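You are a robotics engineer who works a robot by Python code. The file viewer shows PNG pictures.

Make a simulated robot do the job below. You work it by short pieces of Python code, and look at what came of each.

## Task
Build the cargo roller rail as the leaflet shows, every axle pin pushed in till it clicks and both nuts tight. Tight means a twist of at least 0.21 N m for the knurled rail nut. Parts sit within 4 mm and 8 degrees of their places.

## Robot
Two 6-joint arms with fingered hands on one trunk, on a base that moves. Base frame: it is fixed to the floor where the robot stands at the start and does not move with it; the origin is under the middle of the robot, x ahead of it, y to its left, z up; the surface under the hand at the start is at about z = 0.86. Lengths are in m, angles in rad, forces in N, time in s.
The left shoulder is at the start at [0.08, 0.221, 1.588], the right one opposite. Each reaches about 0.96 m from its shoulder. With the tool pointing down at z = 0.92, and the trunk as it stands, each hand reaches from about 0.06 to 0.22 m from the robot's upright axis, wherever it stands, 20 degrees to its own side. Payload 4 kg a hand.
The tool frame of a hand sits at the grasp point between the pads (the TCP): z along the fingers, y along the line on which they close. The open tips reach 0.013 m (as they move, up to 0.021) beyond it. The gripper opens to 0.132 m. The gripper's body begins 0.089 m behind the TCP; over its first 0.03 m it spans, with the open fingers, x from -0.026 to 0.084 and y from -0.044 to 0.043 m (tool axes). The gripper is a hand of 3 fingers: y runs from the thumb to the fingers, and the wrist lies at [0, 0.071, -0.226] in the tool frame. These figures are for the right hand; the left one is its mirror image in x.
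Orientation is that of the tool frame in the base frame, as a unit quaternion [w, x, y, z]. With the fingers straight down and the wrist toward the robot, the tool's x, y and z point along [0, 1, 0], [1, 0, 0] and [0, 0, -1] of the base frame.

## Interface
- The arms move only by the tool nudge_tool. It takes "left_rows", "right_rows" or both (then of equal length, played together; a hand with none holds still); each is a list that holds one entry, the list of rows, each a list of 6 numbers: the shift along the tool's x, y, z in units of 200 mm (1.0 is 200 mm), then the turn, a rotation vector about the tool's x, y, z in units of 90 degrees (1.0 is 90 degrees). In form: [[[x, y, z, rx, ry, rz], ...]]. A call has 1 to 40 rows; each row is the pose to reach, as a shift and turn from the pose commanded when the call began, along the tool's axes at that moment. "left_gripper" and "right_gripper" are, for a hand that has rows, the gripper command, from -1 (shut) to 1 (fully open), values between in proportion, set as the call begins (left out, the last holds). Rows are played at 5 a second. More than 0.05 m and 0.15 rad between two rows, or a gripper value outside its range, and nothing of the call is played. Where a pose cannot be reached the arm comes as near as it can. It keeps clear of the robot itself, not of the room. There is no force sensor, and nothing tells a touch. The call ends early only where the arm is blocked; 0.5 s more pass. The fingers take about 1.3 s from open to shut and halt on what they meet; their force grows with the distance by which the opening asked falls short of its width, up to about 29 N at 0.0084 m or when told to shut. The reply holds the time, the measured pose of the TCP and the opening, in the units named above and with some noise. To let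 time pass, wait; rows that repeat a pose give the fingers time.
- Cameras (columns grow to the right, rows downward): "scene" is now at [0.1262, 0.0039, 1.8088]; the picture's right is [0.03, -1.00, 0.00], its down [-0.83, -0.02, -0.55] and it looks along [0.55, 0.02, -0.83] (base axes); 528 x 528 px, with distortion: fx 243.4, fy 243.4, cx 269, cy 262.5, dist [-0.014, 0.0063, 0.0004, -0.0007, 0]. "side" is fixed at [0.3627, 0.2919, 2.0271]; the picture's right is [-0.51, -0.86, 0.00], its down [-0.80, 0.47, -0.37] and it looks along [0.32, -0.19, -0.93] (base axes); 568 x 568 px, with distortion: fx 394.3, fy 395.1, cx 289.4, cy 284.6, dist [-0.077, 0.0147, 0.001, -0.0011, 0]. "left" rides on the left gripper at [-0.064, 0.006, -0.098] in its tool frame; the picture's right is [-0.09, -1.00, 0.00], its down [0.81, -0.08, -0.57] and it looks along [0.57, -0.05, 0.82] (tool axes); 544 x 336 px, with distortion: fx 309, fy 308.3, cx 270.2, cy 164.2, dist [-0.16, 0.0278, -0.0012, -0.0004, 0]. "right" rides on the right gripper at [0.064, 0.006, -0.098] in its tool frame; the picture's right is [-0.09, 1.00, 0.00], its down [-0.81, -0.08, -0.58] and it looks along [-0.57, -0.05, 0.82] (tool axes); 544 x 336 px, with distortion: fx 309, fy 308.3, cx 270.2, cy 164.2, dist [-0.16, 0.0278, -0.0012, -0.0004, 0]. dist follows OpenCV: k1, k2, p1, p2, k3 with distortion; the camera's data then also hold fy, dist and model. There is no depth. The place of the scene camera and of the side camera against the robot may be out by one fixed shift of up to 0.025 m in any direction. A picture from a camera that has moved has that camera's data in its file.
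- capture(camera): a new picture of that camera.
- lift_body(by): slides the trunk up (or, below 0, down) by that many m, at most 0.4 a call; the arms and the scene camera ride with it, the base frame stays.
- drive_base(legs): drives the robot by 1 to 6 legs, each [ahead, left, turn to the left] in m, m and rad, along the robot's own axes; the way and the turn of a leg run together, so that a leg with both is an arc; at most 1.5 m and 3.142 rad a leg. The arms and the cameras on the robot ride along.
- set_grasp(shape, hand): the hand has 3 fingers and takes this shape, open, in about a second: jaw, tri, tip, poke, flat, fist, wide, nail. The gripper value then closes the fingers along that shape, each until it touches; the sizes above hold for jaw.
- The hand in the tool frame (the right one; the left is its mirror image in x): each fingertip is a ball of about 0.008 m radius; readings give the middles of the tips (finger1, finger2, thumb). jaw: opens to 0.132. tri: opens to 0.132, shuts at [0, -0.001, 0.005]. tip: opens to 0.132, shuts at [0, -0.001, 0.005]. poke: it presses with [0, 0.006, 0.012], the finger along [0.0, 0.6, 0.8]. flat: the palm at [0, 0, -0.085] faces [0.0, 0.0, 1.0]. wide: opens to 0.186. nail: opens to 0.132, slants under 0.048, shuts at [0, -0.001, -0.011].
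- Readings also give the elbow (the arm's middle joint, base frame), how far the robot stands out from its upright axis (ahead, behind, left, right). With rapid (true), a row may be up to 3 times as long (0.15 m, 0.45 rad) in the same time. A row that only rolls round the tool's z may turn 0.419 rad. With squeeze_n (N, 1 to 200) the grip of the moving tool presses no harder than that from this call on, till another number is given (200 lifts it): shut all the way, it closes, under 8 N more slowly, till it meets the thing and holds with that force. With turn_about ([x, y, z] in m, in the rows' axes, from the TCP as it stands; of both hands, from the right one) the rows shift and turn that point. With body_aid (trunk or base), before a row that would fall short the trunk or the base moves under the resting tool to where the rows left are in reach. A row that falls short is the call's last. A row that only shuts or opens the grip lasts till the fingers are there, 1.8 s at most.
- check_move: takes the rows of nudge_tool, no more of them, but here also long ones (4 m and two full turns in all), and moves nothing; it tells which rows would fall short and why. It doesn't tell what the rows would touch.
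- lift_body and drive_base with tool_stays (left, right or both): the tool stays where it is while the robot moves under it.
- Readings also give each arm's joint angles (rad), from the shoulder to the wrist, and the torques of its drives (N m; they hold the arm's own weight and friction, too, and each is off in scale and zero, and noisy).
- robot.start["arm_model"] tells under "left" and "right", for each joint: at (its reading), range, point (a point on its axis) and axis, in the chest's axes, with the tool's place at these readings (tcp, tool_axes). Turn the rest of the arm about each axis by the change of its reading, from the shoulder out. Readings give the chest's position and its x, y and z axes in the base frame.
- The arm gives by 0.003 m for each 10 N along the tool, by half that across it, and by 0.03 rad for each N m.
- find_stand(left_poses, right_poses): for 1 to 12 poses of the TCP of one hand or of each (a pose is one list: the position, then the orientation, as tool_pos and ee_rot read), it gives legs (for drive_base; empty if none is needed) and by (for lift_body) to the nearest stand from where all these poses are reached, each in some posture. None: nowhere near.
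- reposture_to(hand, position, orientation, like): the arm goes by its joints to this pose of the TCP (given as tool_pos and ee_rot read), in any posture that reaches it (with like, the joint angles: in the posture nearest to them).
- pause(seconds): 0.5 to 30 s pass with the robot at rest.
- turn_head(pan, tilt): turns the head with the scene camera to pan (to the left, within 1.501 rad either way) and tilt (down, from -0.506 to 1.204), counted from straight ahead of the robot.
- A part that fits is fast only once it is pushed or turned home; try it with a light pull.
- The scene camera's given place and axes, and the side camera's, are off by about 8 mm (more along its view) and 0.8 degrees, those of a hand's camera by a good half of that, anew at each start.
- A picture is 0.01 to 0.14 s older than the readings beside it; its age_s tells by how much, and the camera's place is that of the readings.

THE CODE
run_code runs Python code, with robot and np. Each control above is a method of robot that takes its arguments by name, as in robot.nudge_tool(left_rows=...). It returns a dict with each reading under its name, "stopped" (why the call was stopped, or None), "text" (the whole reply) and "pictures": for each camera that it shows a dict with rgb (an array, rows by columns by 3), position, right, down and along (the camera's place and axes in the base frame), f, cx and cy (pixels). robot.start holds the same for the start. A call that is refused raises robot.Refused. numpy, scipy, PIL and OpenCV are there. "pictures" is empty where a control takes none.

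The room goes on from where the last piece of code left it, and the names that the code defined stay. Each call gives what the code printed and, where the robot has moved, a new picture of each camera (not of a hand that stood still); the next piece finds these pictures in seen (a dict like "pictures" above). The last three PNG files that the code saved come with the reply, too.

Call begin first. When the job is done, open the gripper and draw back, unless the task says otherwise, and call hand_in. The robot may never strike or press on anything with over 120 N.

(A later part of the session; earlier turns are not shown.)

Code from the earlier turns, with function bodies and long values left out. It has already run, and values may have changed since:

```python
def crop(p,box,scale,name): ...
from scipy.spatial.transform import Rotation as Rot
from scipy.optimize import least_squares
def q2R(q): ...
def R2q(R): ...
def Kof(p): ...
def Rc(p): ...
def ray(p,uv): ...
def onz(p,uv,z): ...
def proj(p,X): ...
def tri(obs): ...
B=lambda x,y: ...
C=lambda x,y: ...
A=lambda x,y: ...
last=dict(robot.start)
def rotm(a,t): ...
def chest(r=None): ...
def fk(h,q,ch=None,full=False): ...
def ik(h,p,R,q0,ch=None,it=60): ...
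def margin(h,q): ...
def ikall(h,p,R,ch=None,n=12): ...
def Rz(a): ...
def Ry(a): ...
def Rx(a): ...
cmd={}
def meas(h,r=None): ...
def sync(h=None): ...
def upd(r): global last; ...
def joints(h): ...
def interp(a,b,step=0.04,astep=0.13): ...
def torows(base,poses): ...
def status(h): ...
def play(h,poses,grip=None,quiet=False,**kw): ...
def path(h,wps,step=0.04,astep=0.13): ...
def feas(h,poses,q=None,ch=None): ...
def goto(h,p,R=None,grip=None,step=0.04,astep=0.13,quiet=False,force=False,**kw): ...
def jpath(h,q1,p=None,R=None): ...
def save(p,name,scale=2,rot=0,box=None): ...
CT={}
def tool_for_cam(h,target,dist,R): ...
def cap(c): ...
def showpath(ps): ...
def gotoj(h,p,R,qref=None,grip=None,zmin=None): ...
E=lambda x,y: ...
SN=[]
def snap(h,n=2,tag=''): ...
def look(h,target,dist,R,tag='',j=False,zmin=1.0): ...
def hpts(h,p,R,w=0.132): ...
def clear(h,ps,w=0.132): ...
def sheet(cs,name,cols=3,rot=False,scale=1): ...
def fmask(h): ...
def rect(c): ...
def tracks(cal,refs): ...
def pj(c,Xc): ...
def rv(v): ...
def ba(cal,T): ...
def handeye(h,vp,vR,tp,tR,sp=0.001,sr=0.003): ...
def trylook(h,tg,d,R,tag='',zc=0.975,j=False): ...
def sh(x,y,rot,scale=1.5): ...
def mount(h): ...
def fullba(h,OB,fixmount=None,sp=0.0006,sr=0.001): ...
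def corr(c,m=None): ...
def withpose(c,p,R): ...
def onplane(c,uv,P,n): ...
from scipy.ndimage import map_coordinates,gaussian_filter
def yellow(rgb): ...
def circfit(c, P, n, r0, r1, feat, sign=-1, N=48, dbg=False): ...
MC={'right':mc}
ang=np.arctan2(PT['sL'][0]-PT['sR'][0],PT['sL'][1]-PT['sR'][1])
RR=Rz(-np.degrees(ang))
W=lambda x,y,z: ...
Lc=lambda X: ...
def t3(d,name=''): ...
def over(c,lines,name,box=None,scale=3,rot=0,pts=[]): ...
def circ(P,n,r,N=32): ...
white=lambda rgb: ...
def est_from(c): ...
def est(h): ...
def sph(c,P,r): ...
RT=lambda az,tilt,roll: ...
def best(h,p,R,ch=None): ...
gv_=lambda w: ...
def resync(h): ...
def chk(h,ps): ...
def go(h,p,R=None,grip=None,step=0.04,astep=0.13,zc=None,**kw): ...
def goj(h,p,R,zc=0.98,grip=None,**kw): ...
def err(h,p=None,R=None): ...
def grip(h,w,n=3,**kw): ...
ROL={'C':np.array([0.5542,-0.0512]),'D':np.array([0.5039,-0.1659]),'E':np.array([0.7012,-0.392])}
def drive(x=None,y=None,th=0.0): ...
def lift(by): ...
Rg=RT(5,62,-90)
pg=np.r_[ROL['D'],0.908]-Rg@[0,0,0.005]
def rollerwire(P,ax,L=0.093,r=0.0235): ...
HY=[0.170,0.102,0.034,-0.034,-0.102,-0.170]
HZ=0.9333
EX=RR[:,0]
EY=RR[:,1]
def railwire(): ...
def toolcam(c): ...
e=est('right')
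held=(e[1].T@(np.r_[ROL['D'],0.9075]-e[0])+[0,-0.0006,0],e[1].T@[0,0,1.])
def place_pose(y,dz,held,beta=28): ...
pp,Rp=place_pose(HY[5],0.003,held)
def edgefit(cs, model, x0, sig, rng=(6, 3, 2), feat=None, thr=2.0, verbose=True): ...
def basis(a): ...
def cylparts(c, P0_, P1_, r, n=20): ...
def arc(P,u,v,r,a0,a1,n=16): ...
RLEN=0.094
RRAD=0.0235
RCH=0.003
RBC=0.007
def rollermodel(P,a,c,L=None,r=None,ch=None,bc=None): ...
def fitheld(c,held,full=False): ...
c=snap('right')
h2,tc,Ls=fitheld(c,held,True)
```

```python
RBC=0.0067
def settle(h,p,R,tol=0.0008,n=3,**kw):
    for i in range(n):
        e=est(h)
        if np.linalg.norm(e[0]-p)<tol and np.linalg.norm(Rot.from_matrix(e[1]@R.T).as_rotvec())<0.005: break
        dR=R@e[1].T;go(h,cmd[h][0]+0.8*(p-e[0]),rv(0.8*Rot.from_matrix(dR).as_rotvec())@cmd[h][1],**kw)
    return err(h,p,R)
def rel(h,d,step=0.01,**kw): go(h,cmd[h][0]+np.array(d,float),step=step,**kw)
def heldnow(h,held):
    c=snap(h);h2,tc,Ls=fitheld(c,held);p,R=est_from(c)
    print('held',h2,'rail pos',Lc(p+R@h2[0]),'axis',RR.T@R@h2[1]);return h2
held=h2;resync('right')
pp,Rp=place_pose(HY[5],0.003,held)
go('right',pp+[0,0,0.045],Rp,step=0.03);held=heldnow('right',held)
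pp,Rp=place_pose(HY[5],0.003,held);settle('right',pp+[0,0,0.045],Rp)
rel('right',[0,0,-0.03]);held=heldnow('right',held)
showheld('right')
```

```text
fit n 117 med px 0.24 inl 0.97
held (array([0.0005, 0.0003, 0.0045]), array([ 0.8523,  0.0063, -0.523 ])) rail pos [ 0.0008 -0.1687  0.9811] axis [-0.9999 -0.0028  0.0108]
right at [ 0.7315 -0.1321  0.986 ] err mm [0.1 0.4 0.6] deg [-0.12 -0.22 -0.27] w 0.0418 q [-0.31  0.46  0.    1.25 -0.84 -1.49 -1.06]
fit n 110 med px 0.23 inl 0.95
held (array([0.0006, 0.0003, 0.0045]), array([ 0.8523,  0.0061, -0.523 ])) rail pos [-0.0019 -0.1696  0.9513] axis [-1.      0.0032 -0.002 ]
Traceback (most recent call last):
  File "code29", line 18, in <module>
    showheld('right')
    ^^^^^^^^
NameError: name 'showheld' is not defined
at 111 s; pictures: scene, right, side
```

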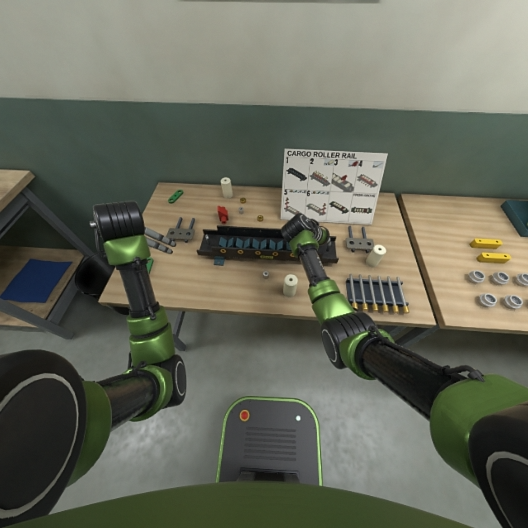

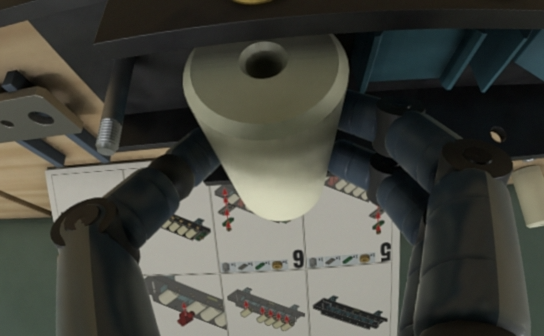

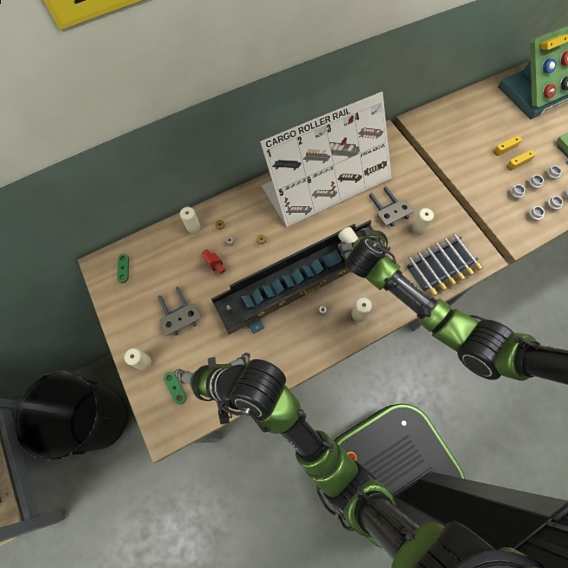

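```python
rel('right',[0.0015,0,-0.015],step=0.008);held=heldnow('right',held);err('right')
print(grip('right',0.054,4))
rel('right',[-0.005,0,0.02],step=0.01);rel('right',[-0.05,0,0.07],step=0.03,grip=gv_(0.085))
def fitroller(c,P,a):
    a,u,v=basis(np.array(a,float))
    def un(x):
        b=a+x[3]*u+x[4]*v;return P+x[:3],b/np.linalg.norm(b)
    m=lambda x,c:rollermodel(*un(x),c)
    x=edgefit([c],m,[0]*5,[.003]*3+[.03]*2);return un(x)
c=corr(snap('right'))
over(c,railwire()+rollermodel(W(0,HY[5],HZ),-EX,c),'a.png',None,2.5,1)
```

```text
fit n 93 med px 0.23 inl 0.95
held (array([0.0006, 0.0003, 0.0044]), array([ 0.8526,  0.0062, -0.5225])) rail pos [ 0.0003 -0.1699  0.9372] axis [-1.      0.0031 -0.0045]
right at [ 0.7317 -0.1324  0.9412] err mm [-1.3  0.1  0.4] deg [-0.13  0.13 -0.09] w 0.0418 q [-0.31  0.47  0.    1.11 -0.85 -1.4  -0.96]
0.0539
at 116 s; pictures: scene, right, side, a.png
```

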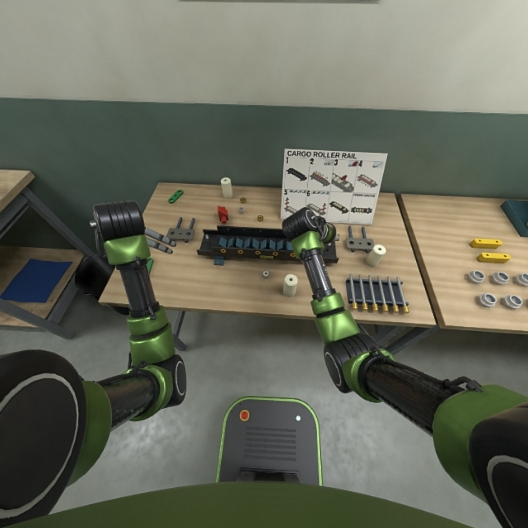

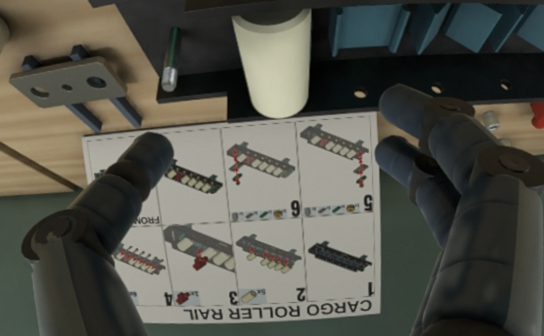

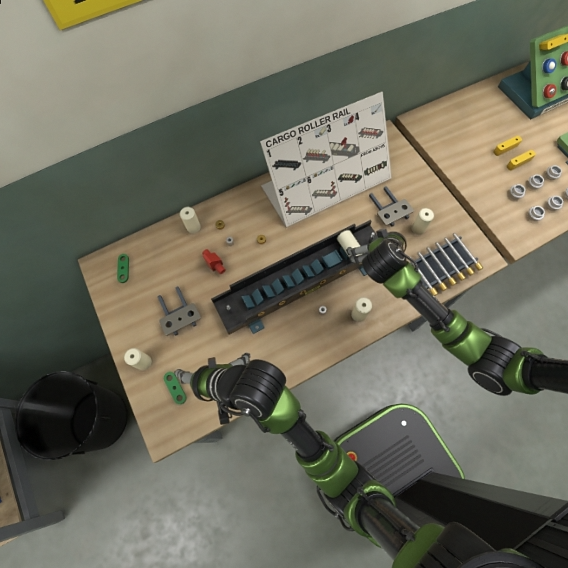

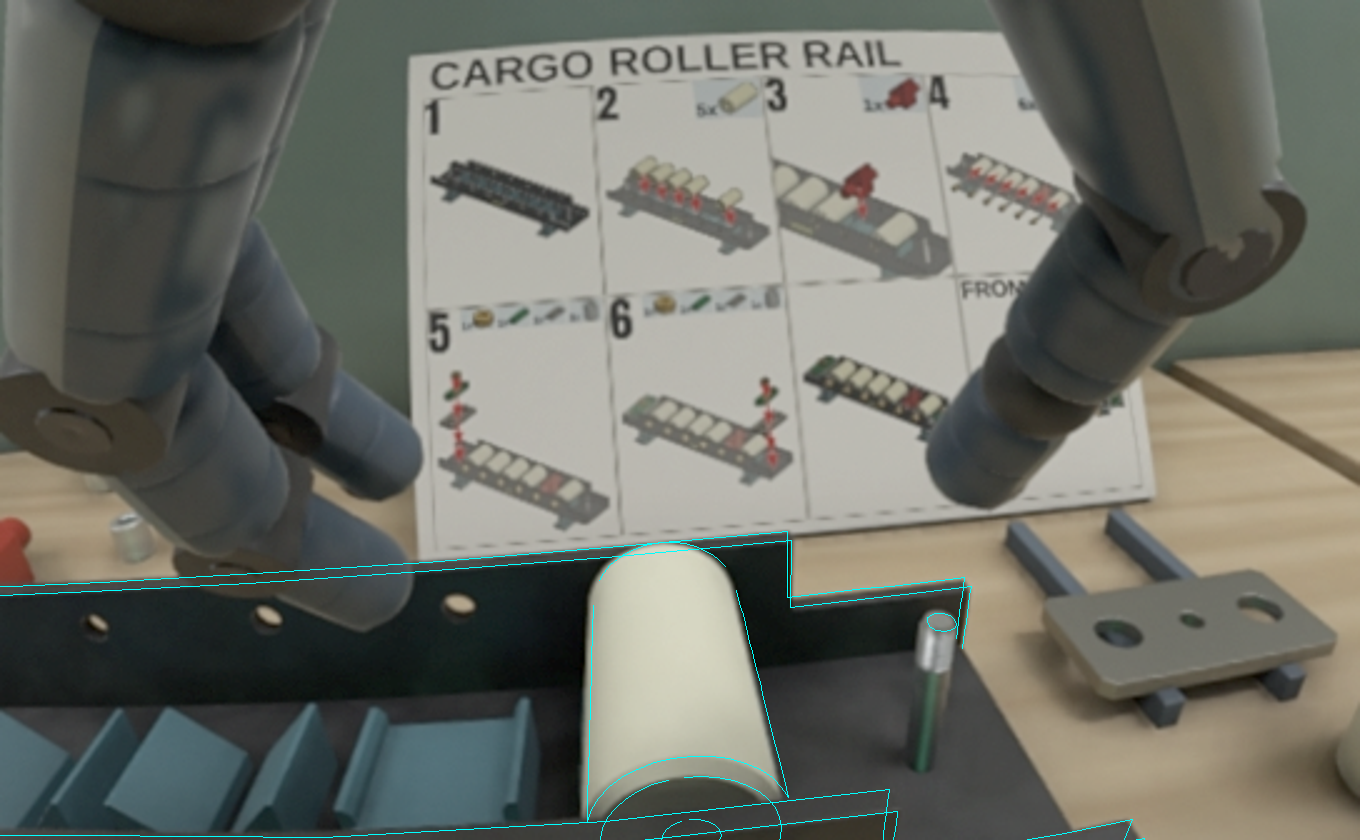

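```python
def pre_roller(xy,az,h='right'):
    global Rg,pg
    Rg=RT(az,62,-90);pg=np.r_[xy,0.9075]-Rg@[0,0,0.005]
    if joints(h)[6]<-0.3:
        rel(h,[0,0,max(0.001,1.13-cmd[h][0][2])],step=0.04)
        goj(h,pg-Rg[:,2]*0.03+[0,0,0.2],Rg,zc=0.99,grip=gv_(0.085))
    go(h,pg-Rg[:,2]*0.05+[0,0,0.10],Rg,grip=gv_(0.085),zc=0.97);resync(h)
    c=corr(snap(h));P,a=fitroller(c,np.r_[xy,0.9073],[0,0,1]);print('roller',P,a)
    top=P+a*RLEN/2;d=top-c['position'];top=c['position']+d*(0.9543-c['position'][2])/d[2];print('top',top)
    over(c,rollermodel(P,a,c),'a.png',None,2)
    pg=np.r_[top[:2],0.9075]-Rg@[0,0,0.005];return top[:2]
def take_roller(xy,h='right'):
    go(h,pg-Rg[:,2]*0.04+[0,0,0.01],Rg);resync(h)
    go(h,pg,Rg,step=0.015);settle(h,pg,Rg,tol=0.0012,n=1)
    grip(h,0.054,2);w=grip(h,0.0,4,squeeze_n=15);print('w',w)
    assert 0.038<w<0.048
    e=est(h);held=(e[1].T@(np.r_[xy,0.9073]-e[0]),e[1].T@[0,0,1.])
    rel(h,[0,0,0.03]);rel(h,[0,0,0.19],step=0.04)
    return heldnow(h,held)
def hover_roller(slot,held,h='right'):
    y=HY[slot-1];pp,Rp=place_pose(y,0.003,held)
    goj(h,pp+[-0.05,0,0.17],Rp,zc=1.0);resync(h);held=heldnow(h,held)
    pp,Rp=place_pose(y,0.003,held);go(h,pp+[0,0,0.05],Rp,step=0.03);held=heldnow(h,held)
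    pp,Rp=place_pose(y,0.003,held);settle(h,pp+[0,0,0.05],Rp)
    return held
def drop_roller(slot,held,h='right',wopen=0.054,dy=0.0):
    y=HY[slot-1]
    rel(h,[0,0,-0.033],step=0.012);held=heldnow(h,held)
    e=est(h);d=W(0,y,HZ+0.003)-(e[0]+e[1]@held[0]);assert np.abs(d[:2]).max()<0.004
    rel(h,d,step=0.008);held=heldnow(h,held)
    if dy: play(h,[cmd[h],(cmd[h][0]+dy*EY,cmd[h][1]),(cmd[h][0]+dy*EY,cmd[h][1]),(cmd[h][0]+dy*EY,cmd[h][1])],gv_(wopen),quiet=True)
    else: grip(h,wopen,4)
    rel(h,[-0.003,0,0.03],step=0.01);rel(h,[-0.06,0,0.06],step=0.03,grip=gv_(0.085))
    c=corr(snap(h));over(c,railwire()+sum([rollermodel(W(0,yy,HZ),-EX,c) for yy in HY],[]),'a.png',None,2.5,1)
xy=pre_roller(ROL['C'],12)
held=take_roller(xy)
```

```text
fit n 124 med px 0.20 inl 0.91
roller [ 0.5527 -0.0513  0.9097] [-0.0014 -0.0015  1.    ]
top [ 0.554  -0.051   0.9543]
right at [ 0.5481 -0.0516  0.9101] err mm [-1.6  0.3  0.2] deg [ 0.17 -0.32 -0.03] w 0.0845 q [-0.21 -0.23  0.    1.62  1.23 -0.76  0.45]
w 0.0422
fit n 129 med px 0.21 inl 0.96
held (array([0.0001, 0.0006, 0.0039]), array([ 0.8777,  0.0053, -0.4792])) rail pos [-0.1837 -0.0943  1.1259] axis [-0.0091 -0.0065  0.9999]
at 133 s; pictures: scene, right, side, a.png
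```

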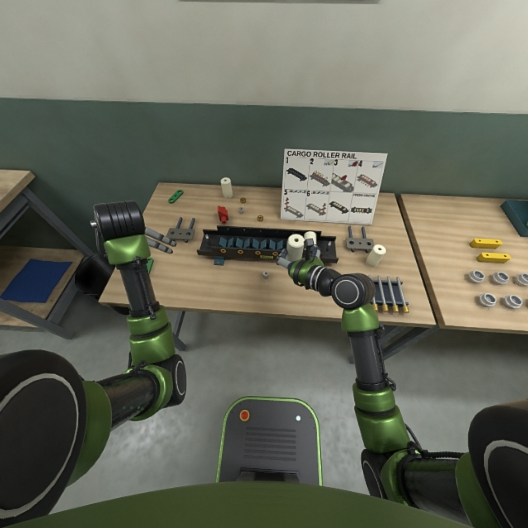

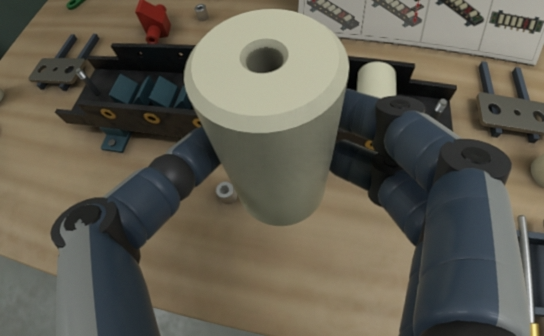

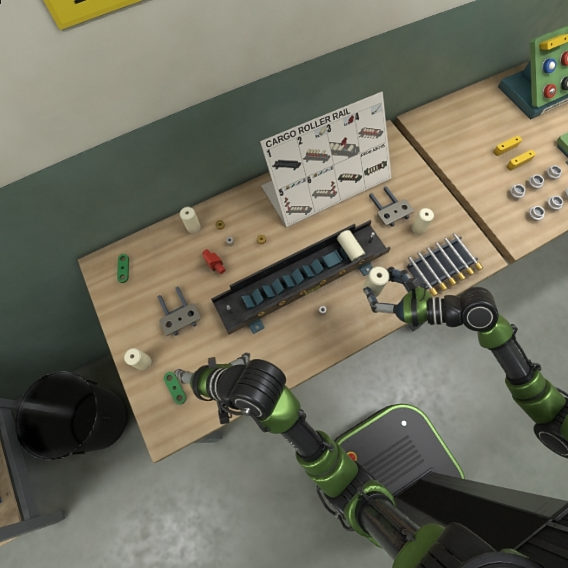

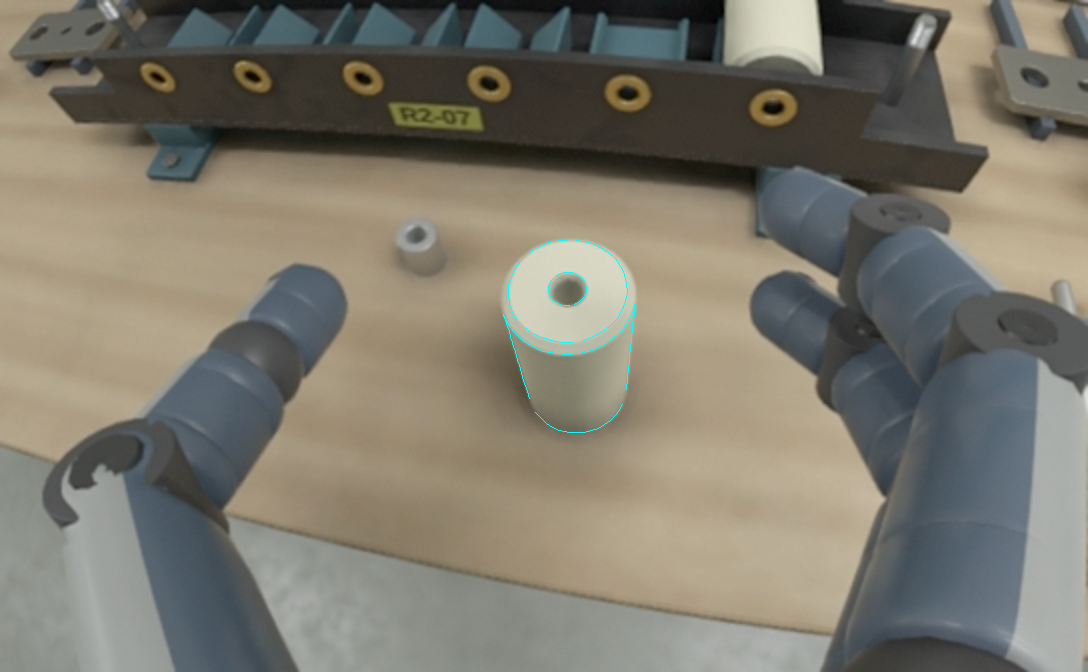

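```python
drive(0.09,0.10)
held=hover_roller(4,held)
drop_roller(4,held)
```

```text
drive None [0.0913, 0.0995, -0.003] [0.0913, 0.0995, 1.4875]
fit n 123 med px 0.22 inl 0.93
held (array([ 0.0004, -0.0004,  0.0047]), array([ 0.8555, -0.0083, -0.5178])) rail pos [-0.0509 -0.0376  1.1058] axis [-0.999  -0.0136  0.0431]
fit n 119 med px 0.05 inl 0.94
held (array([0.0005, 0.    , 0.0046]), array([ 0.8539, -0.0026, -0.5204])) rail pos [ 0.0024 -0.0361  0.9862] axis [-1.      0.0042  0.0037]
right at [0.735  0.0039 0.9921] err mm [-0.6  0.2  1.6] deg [-0.11 -0.27 -0.15] w 0.0408 q [-0.42  0.3   0.    1.51 -0.86 -1.65 -1.05]
fit n 114 med px 0.21 inl 0.92
held (array([0.0005, 0.    , 0.0046]), array([ 0.8533, -0.0017, -0.5214])) rail pos [-0.0012 -0.035   0.9548] axis [-1.      0.0046 -0.0013]
fit n 93 med px 0.21 inl 0.91
held (array([0.0006, 0.    , 0.0044]), array([ 0.8533, -0.0015, -0.5214])) rail pos [-0.0006 -0.0322  0.9367] axis [-1.      0.0033 -0.0024]
at 152 s; pictures: scene, right, left, side, a.png
```

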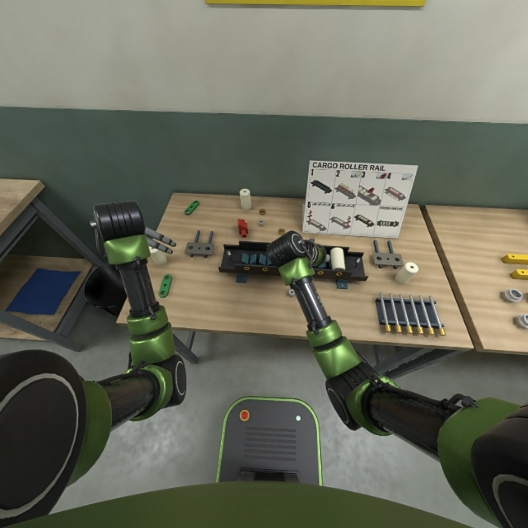

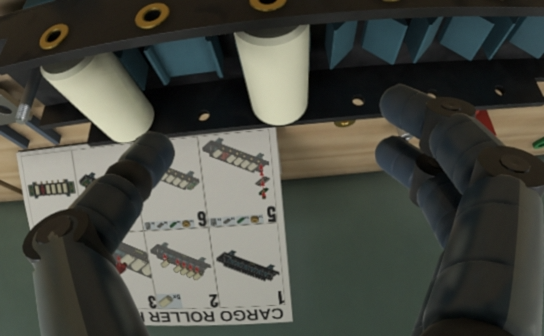

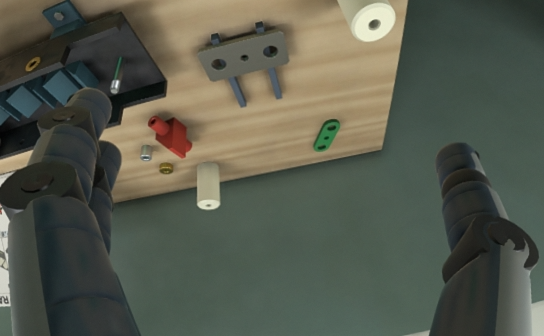

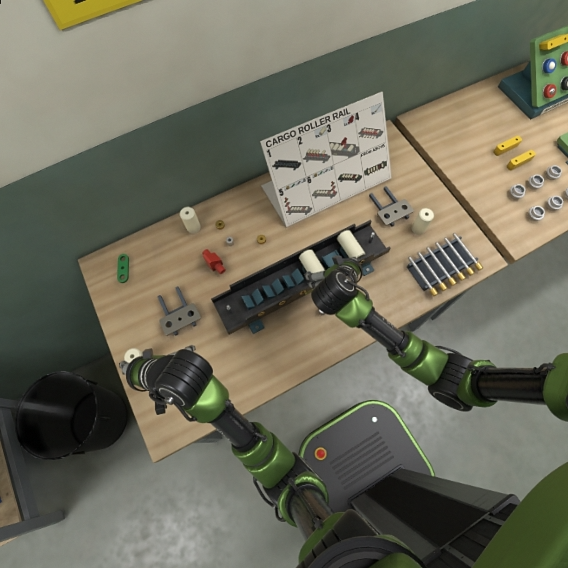

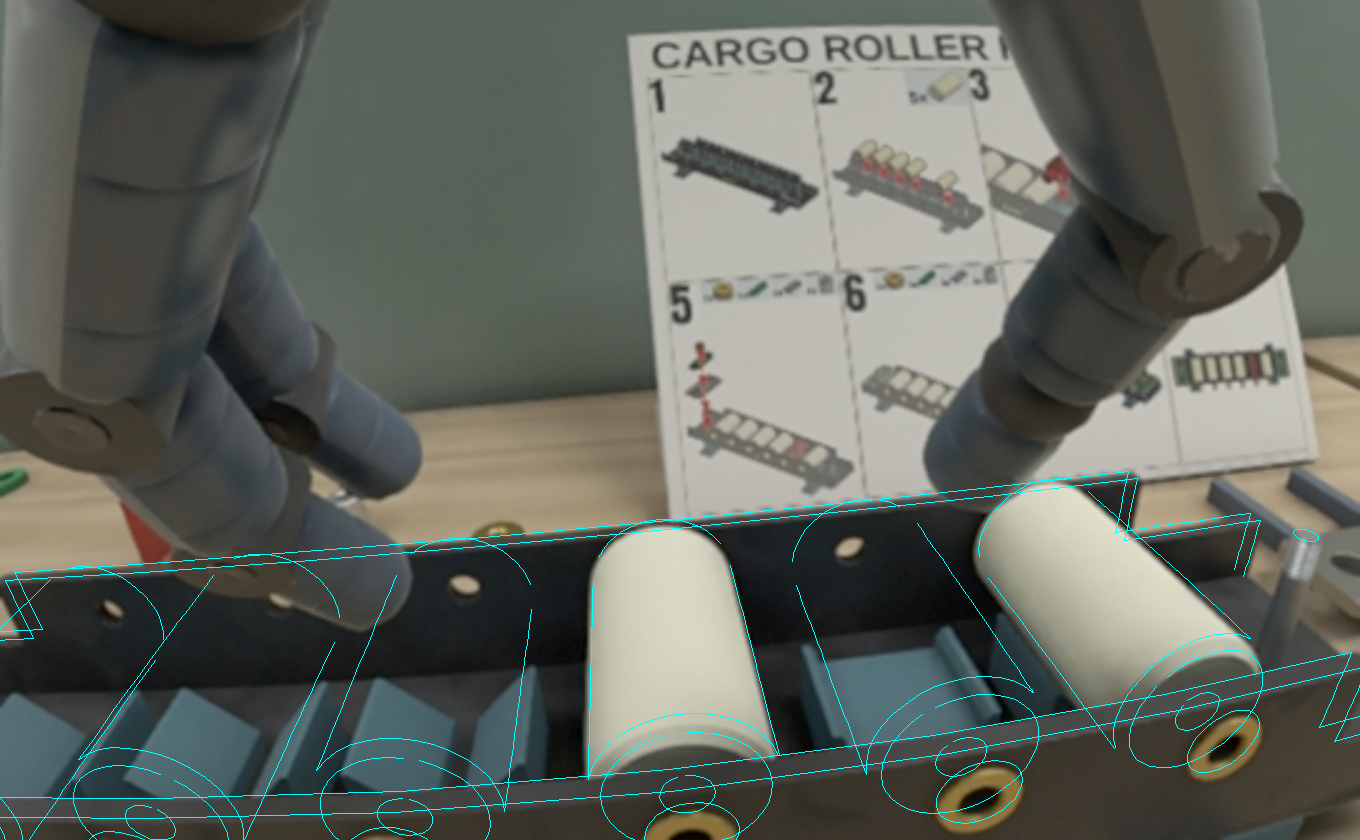

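```python
rel('right',[-0.03,0,0.11],step=0.04)
drive(0.06,-0.04)
xy=pre_roller(ROL['E'],-3)
held=take_roller(xy)
```

```text
Traceback (most recent call last):
  File "code33", line 2, in <module>
    rel('right',[-0.03,0,0.11],step=0.04)
    ~~~^^^^^^^^^^^^^^^^^^^^^^^^^^^^^^^^^^
  File "code29", line 9, in rel
    def rel(h,d,step=0.01,**kw): go(h,cmd[h][0]+np.array(d,float),step=step,**kw)
                                 ~~^^^^^^^^^^^^^^^^^^^^^^^^^^^^^^^^^^^^^^^^^^^^^^
  File "code23", line 8, in go
    if me>0.002: raise Exception('not feasible %.4f %s'%(me,q))
                 ^^^^^^^^^^^^^^^^^^^^^^^^^^^^^^^^^^^^^^^^^^^^^^
Exception: not feasible 0.0023 [-0.5116  0.2504  0.      2.0469 -0.9872 -2.0071 -1.4084]
at 152 s; pictures: none, as the robot has not moved
```

```python
def up(h='right',z=1.14): go(h,np.r_[cmd[h][0][:2],z],RT(5,35,100) if h=='right' else RT(-5,35,-100))
up()
drive(0.06,-0.04)
xy=pre_roller(ROL['E'],-3)
held=take_roller(xy)
```

```text
drive None [0.0592, -0.0412, -0.004] [0.0619, -0.0383, 1.4875]
Traceback (most recent call last):
  File "code34", line 5, in <module>
    xy=pre_roller(ROL['E'],-3)
  File "code31", line 7, in pre_roller
    goj(h,pg-Rg[:,2]*0.03+[0,0,0.2],Rg,zc=0.99,grip=gv_(0.085))
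    ~~~^^^^^^^^^^^^^^^^^^^^^^^^^^^^^^^^^^^^^^^^^^^^^^^^^^^^^^^^
  File "code23", line 21, in goj
    if 'every row is in reach' not in t: raise Exception(t)
                                         ^^^^^^^^^^^^^^^^^^
Exception: right hand would fall short: row 25, 26, 27 (row 25: joint 6 at its end (1 is at the shoulder); short by 0.005 m and 1.937 rad; another posture of the arm reaches the last pose; with body_aid the robot looks for a place from which the rows are in reach)
at 157 s; pictures: scene, right, left, side
```

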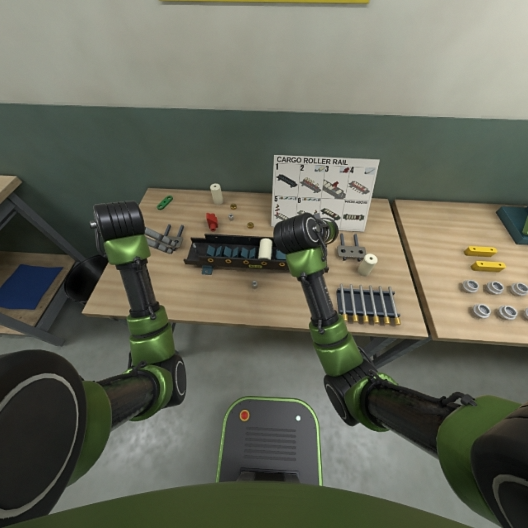

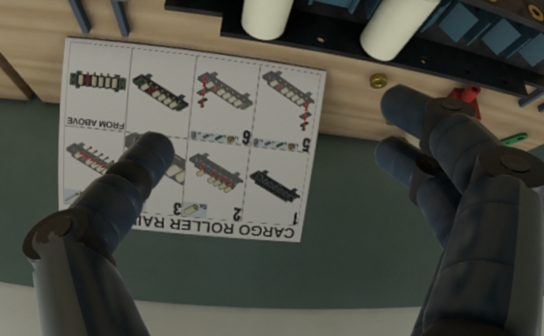

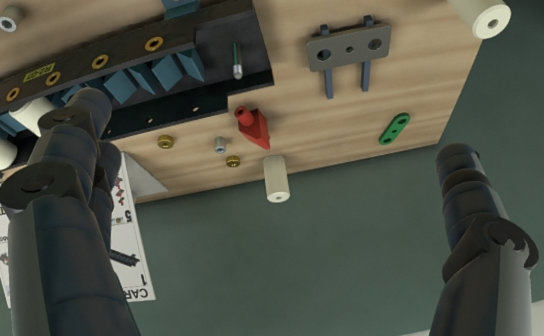

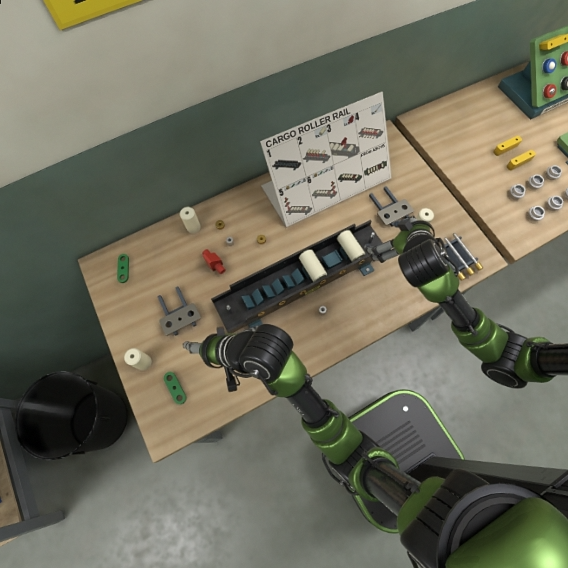

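```python
def goj(h,p,R,zc=0.98,grip=None,**kw):
    p=np.array(p,float);s=[q for q in ikall(h,p,R) if q[5]<0]
    if not s: raise Exception('no ik')
    ps=jpath(h,min(s,key=lambda q:np.abs(q-joints(h)).sum()),p,R);c=clear(h,ps)
    if c[0]<zc or c[1]<0.04: raise Exception('clearance %s'%(c,))
    big=max(np.linalg.norm(Rot.from_matrix(cmd[h][1].T@a[1]).as_rotvec()) for a in ps)>2.6 or len(ps)>40
    for seg in ([ps[:len(ps)//2],ps[len(ps)//2:]] if big else [ps]):
        t=chk(h,seg)
        if 'every row is in reach' not in t: raise Exception(t)
        if not play(h,seg,grip,quiet=True,**kw): raise Exception('stopped')
xy=pre_roller(ROL['E'],-3)
held=take_roller(xy)
```

```text
fit n 122 med px 0.21 inl 0.89
roller [ 0.6996 -0.3905  0.9095] [-0.0062 -0.0014  1.    ]
top [ 0.7006 -0.3906  0.9543]
right at [ 0.6969 -0.3905  0.9084] err mm [ 0.7 -0.2 -1.4] deg [ 0.09  0.6  -0.44] w 0.0841 q [ 0.48  0.09  0.    1.29  1.24 -1.15  0.29]
w 0.0417
fit n 120 med px 0.12 inl 0.96
held (array([0.0017, 0.0008, 0.0046]), array([ 0.8695,  0.0108, -0.4939])) rail pos [-0.0246 -0.4284  1.1286] axis [-0.015  -0.0108  0.9998]
at 174 s; pictures: scene, right, side, a.png
```

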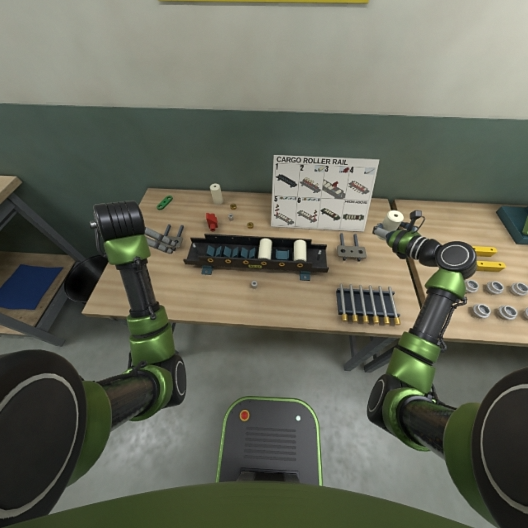

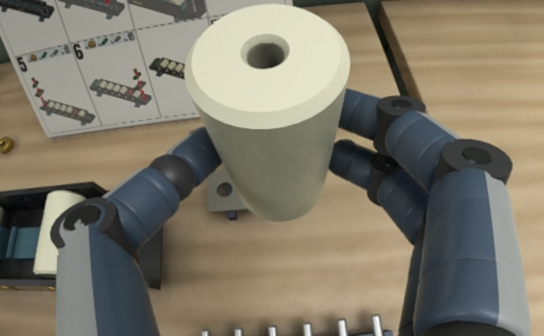

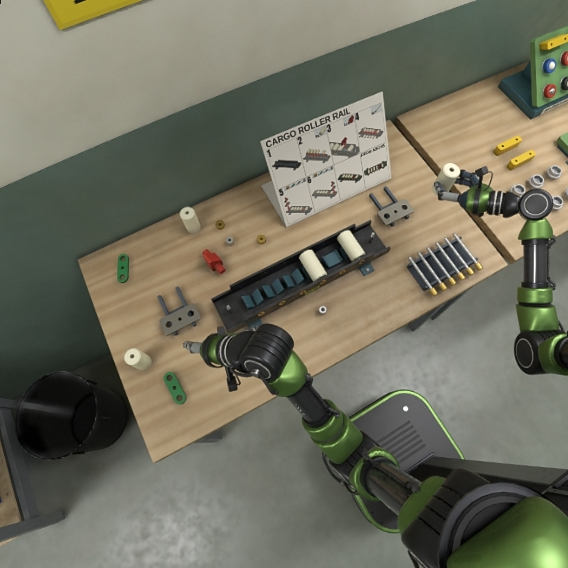

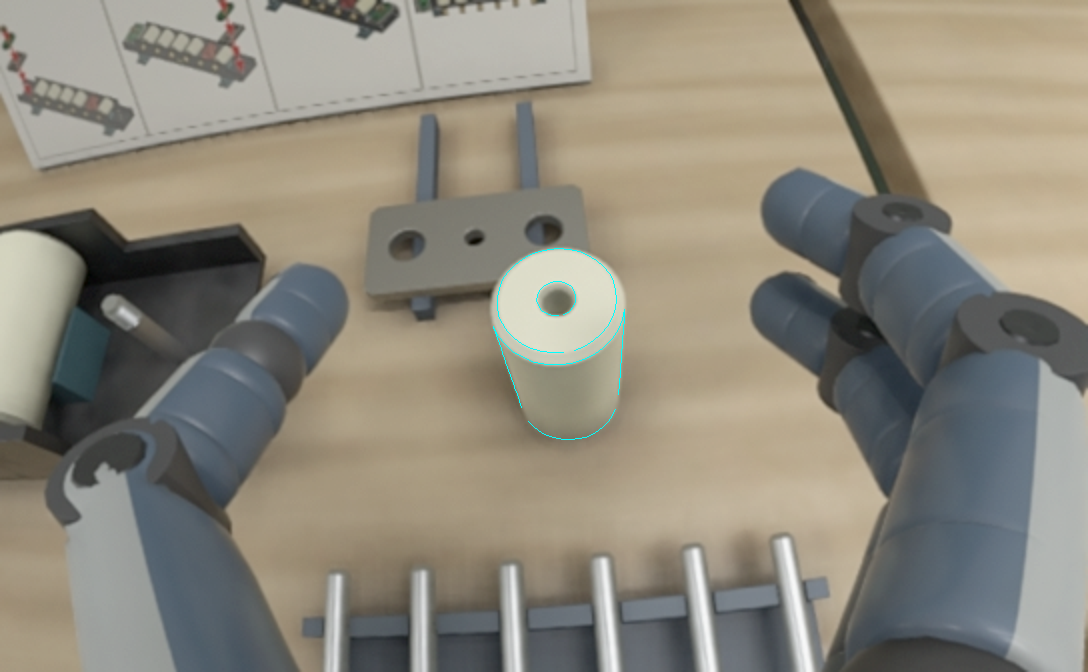

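```python
drive(0.08,0.20)
held=hover_roller(3,held)
drop_roller(3,held,wopen=0.051,dy=0.001)
```

```text
drive None [0.0777, 0.2024, -0.009] [0.083, 0.2042, 1.4885]
fit n 121 med px 0.10 inl 0.91
held (array([0.002 , 0.0001, 0.0046]), array([ 0.8579,  0.003 , -0.5138])) rail pos [-0.0511  0.0309  1.1064] axis [-0.9997 -0.0042  0.0225]
fit n 120 med px 0.12 inl 0.93
held (array([0.0019, 0.0001, 0.0045]), array([ 0.8574,  0.0039, -0.5147])) rail pos [-0.001   0.0346  0.9858] axis [-1.     -0.0036 -0.0007]
right at [0.7408 0.0714 0.9908] err mm [ 1.6 -0.2 -0.4] deg [-0.36  0.3   0.18] w 0.0425 q [-0.35  0.32  0.    1.49 -0.84 -1.59 -1.12]
fit n 114 med px 0.04 inl 0.93
held (array([0.002 , 0.0001, 0.0045]), array([ 0.8565,  0.0037, -0.5161])) rail pos [0.0031 0.034  0.9522] axis [-1.      0.0064  0.0053]
fit n 89 med px 0.18 inl 0.90
held (array([0.0022, 0.0001, 0.0042]), array([ 0.8564,  0.0033, -0.5163])) rail pos [-0.0008  0.0339  0.9374] axis [-1.      0.0051  0.0071]
at 193 s; pictures: scene, right, left, side, a.png
```

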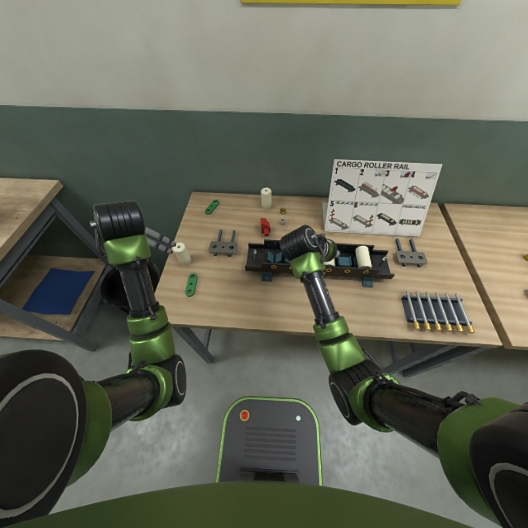

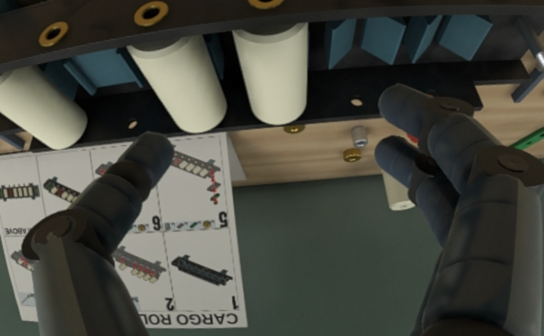

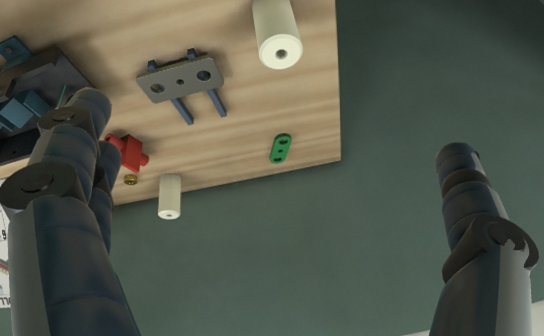

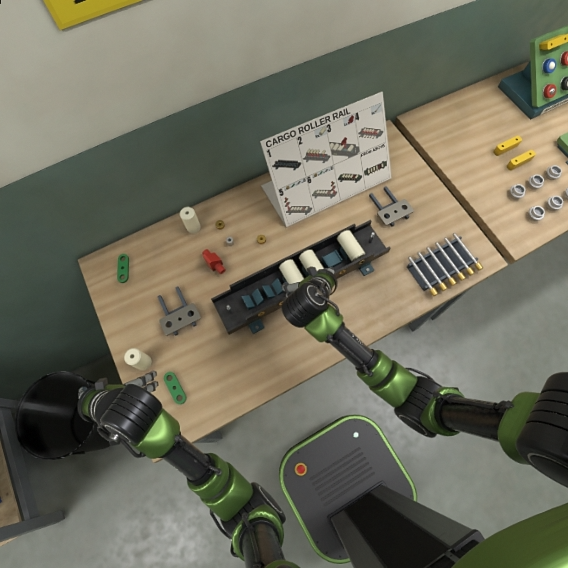

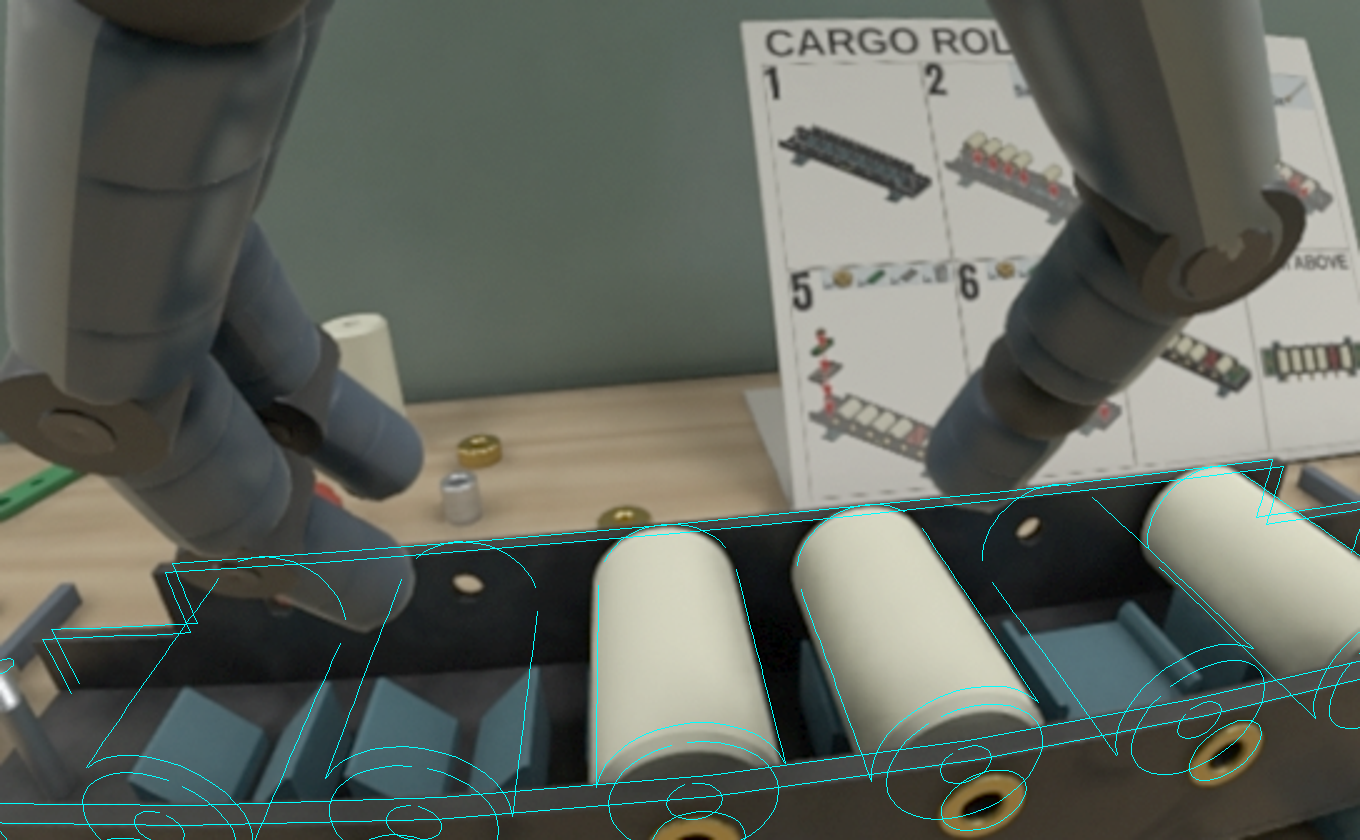

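```python
up()
s_=cap('scene');d_=cap('side')
save(s_,'a.png',3,0,(60,170,528,500))
print('leg L',onz(s_,(212,361),0),'leg R',onz(s_,(398,371),0),'bin',onz(s_,(125,305),0))
for uv in[(330,440),(281,460),(352,416),(415,480),(335,560)]: print(onz(d_,uv,0.28))
print(last['robot x, y, heading'],last['stands out'])
print('table corners',onz(d_,(156,461),0.875),onz(d_,(79,260),0.875),onz(d_,(510,262),0.875))
for bx in(0.2,0.25,0.3):
  for dz in(-0.1,-0.2):
    ch=(np.array([bx,0.2,1.587+dz]),np.eye(3))
    for az in(0,20):
        print(bx,dz,az,best('right',[1.085,0.255,0.91],RT(az,62,-90),ch))
```

```text
leg L [0.5469 0.59   0.    ] leg R [ 0.5077 -0.6338  0.    ] bin [0.9331 1.3097 0.    ]
[0.2786 0.1448 0.28  ]
[0.3161 0.3593 0.28  ]
[0.3115 0.0127 0.28  ]
[-0.033  -0.0687  0.28  ]
[-0.1032  0.3639  0.28  ]
[0.0777, 0.2022, -0.009] [0.627, 0.29, 0.463, 0.313]
table corners [0.5006 0.6318 0.875 ] [1.1881 0.6082 0.875 ] [ 0.4555 -0.6121  0.875 ]
0.2 -0.1 0 None
0.2 -0.1 20 None
0.2 -0.2 0 None
0.2 -0.2 20 None
0.25 -0.1 0 None
0.25 -0.1 20 None
0.25 -0.2 0 [-0.3526  0.6995  0.      0.6545  1.1407 -0.4189  0.641 ]
0.25 -0.2 20 [-0.234   0.8246  0.      0.4169  1.3655 -0.8204  0.219 ]
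0.3 -0.1 0 None
0.3 -0.1 20 None
0.3 -0.2 0 [-0.3841  0.4931  0.      1.0111  0.8456 -0.4755  0.9725]
0.3 -0.2 20 [-0.2546  0.5475  0.      0.9212  1.171  -0.8692  0.5174]
at 195 s; pictures: scene, right, side, a.png
```

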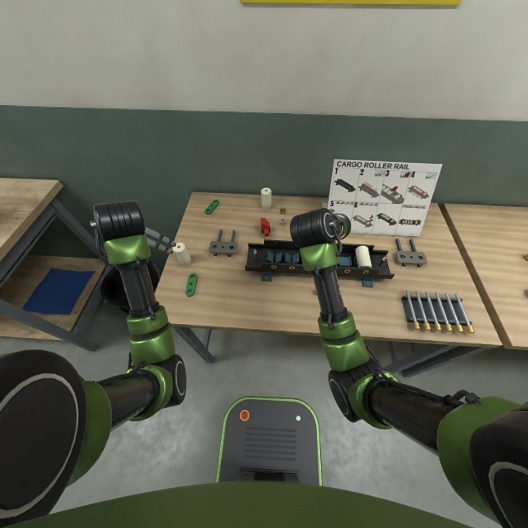

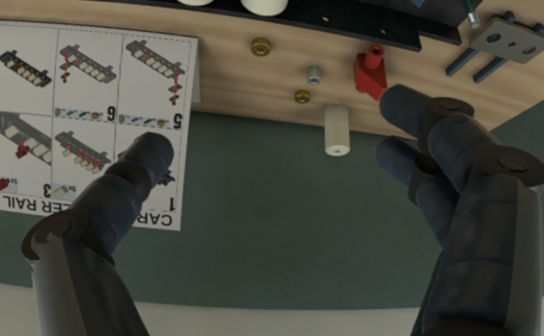

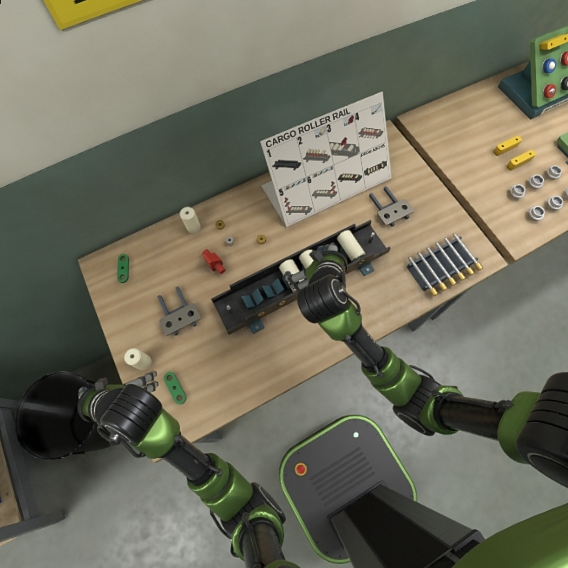

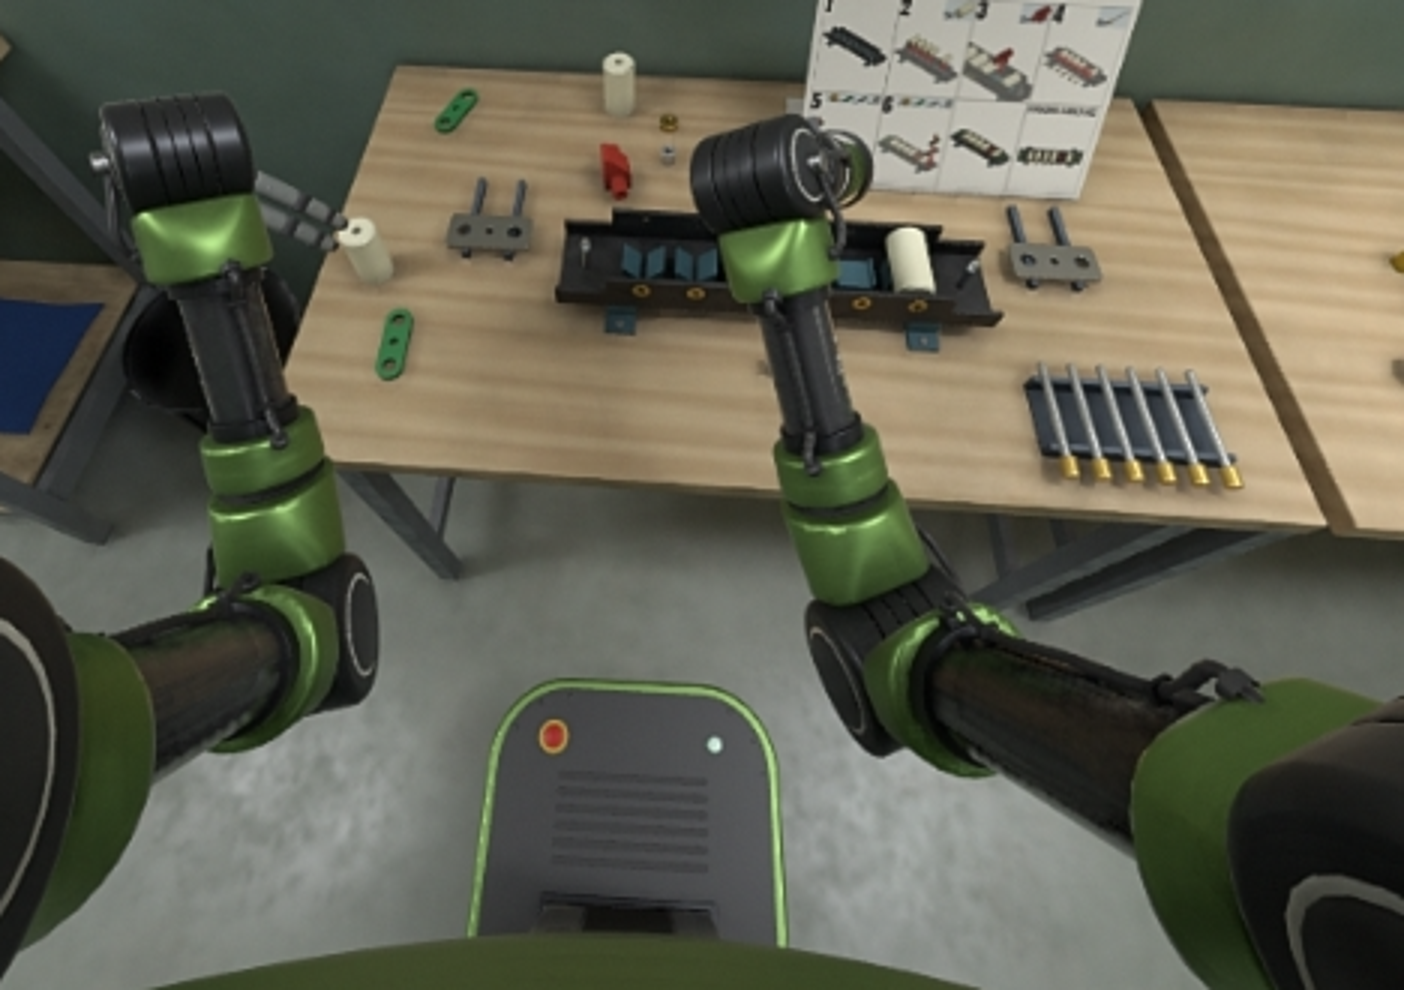

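```python
b=last['robot x, y, heading']
go('left',[b[0]+0.5,b[1]+0.40,1.24],RT(-5,35,-110))
drive(0.13,0.50)
goj('right',[0.68,0.42,1.13],RT(30,45,-100),zc=1.0,grip=1);resync('right')
v1=snap('right')
go('right',[0.80,0.36,1.08],RT(15,35,-100),zc=1.0);v2=snap('right')
sheet([v1,v2],'a.png',2,False,1.5)
```

```text
drive None [0.1312, 0.4998, -0.008] [0.1336, 0.4983, 1.4879]
at 206 s; pictures: scene, right, left, side, a.png
```

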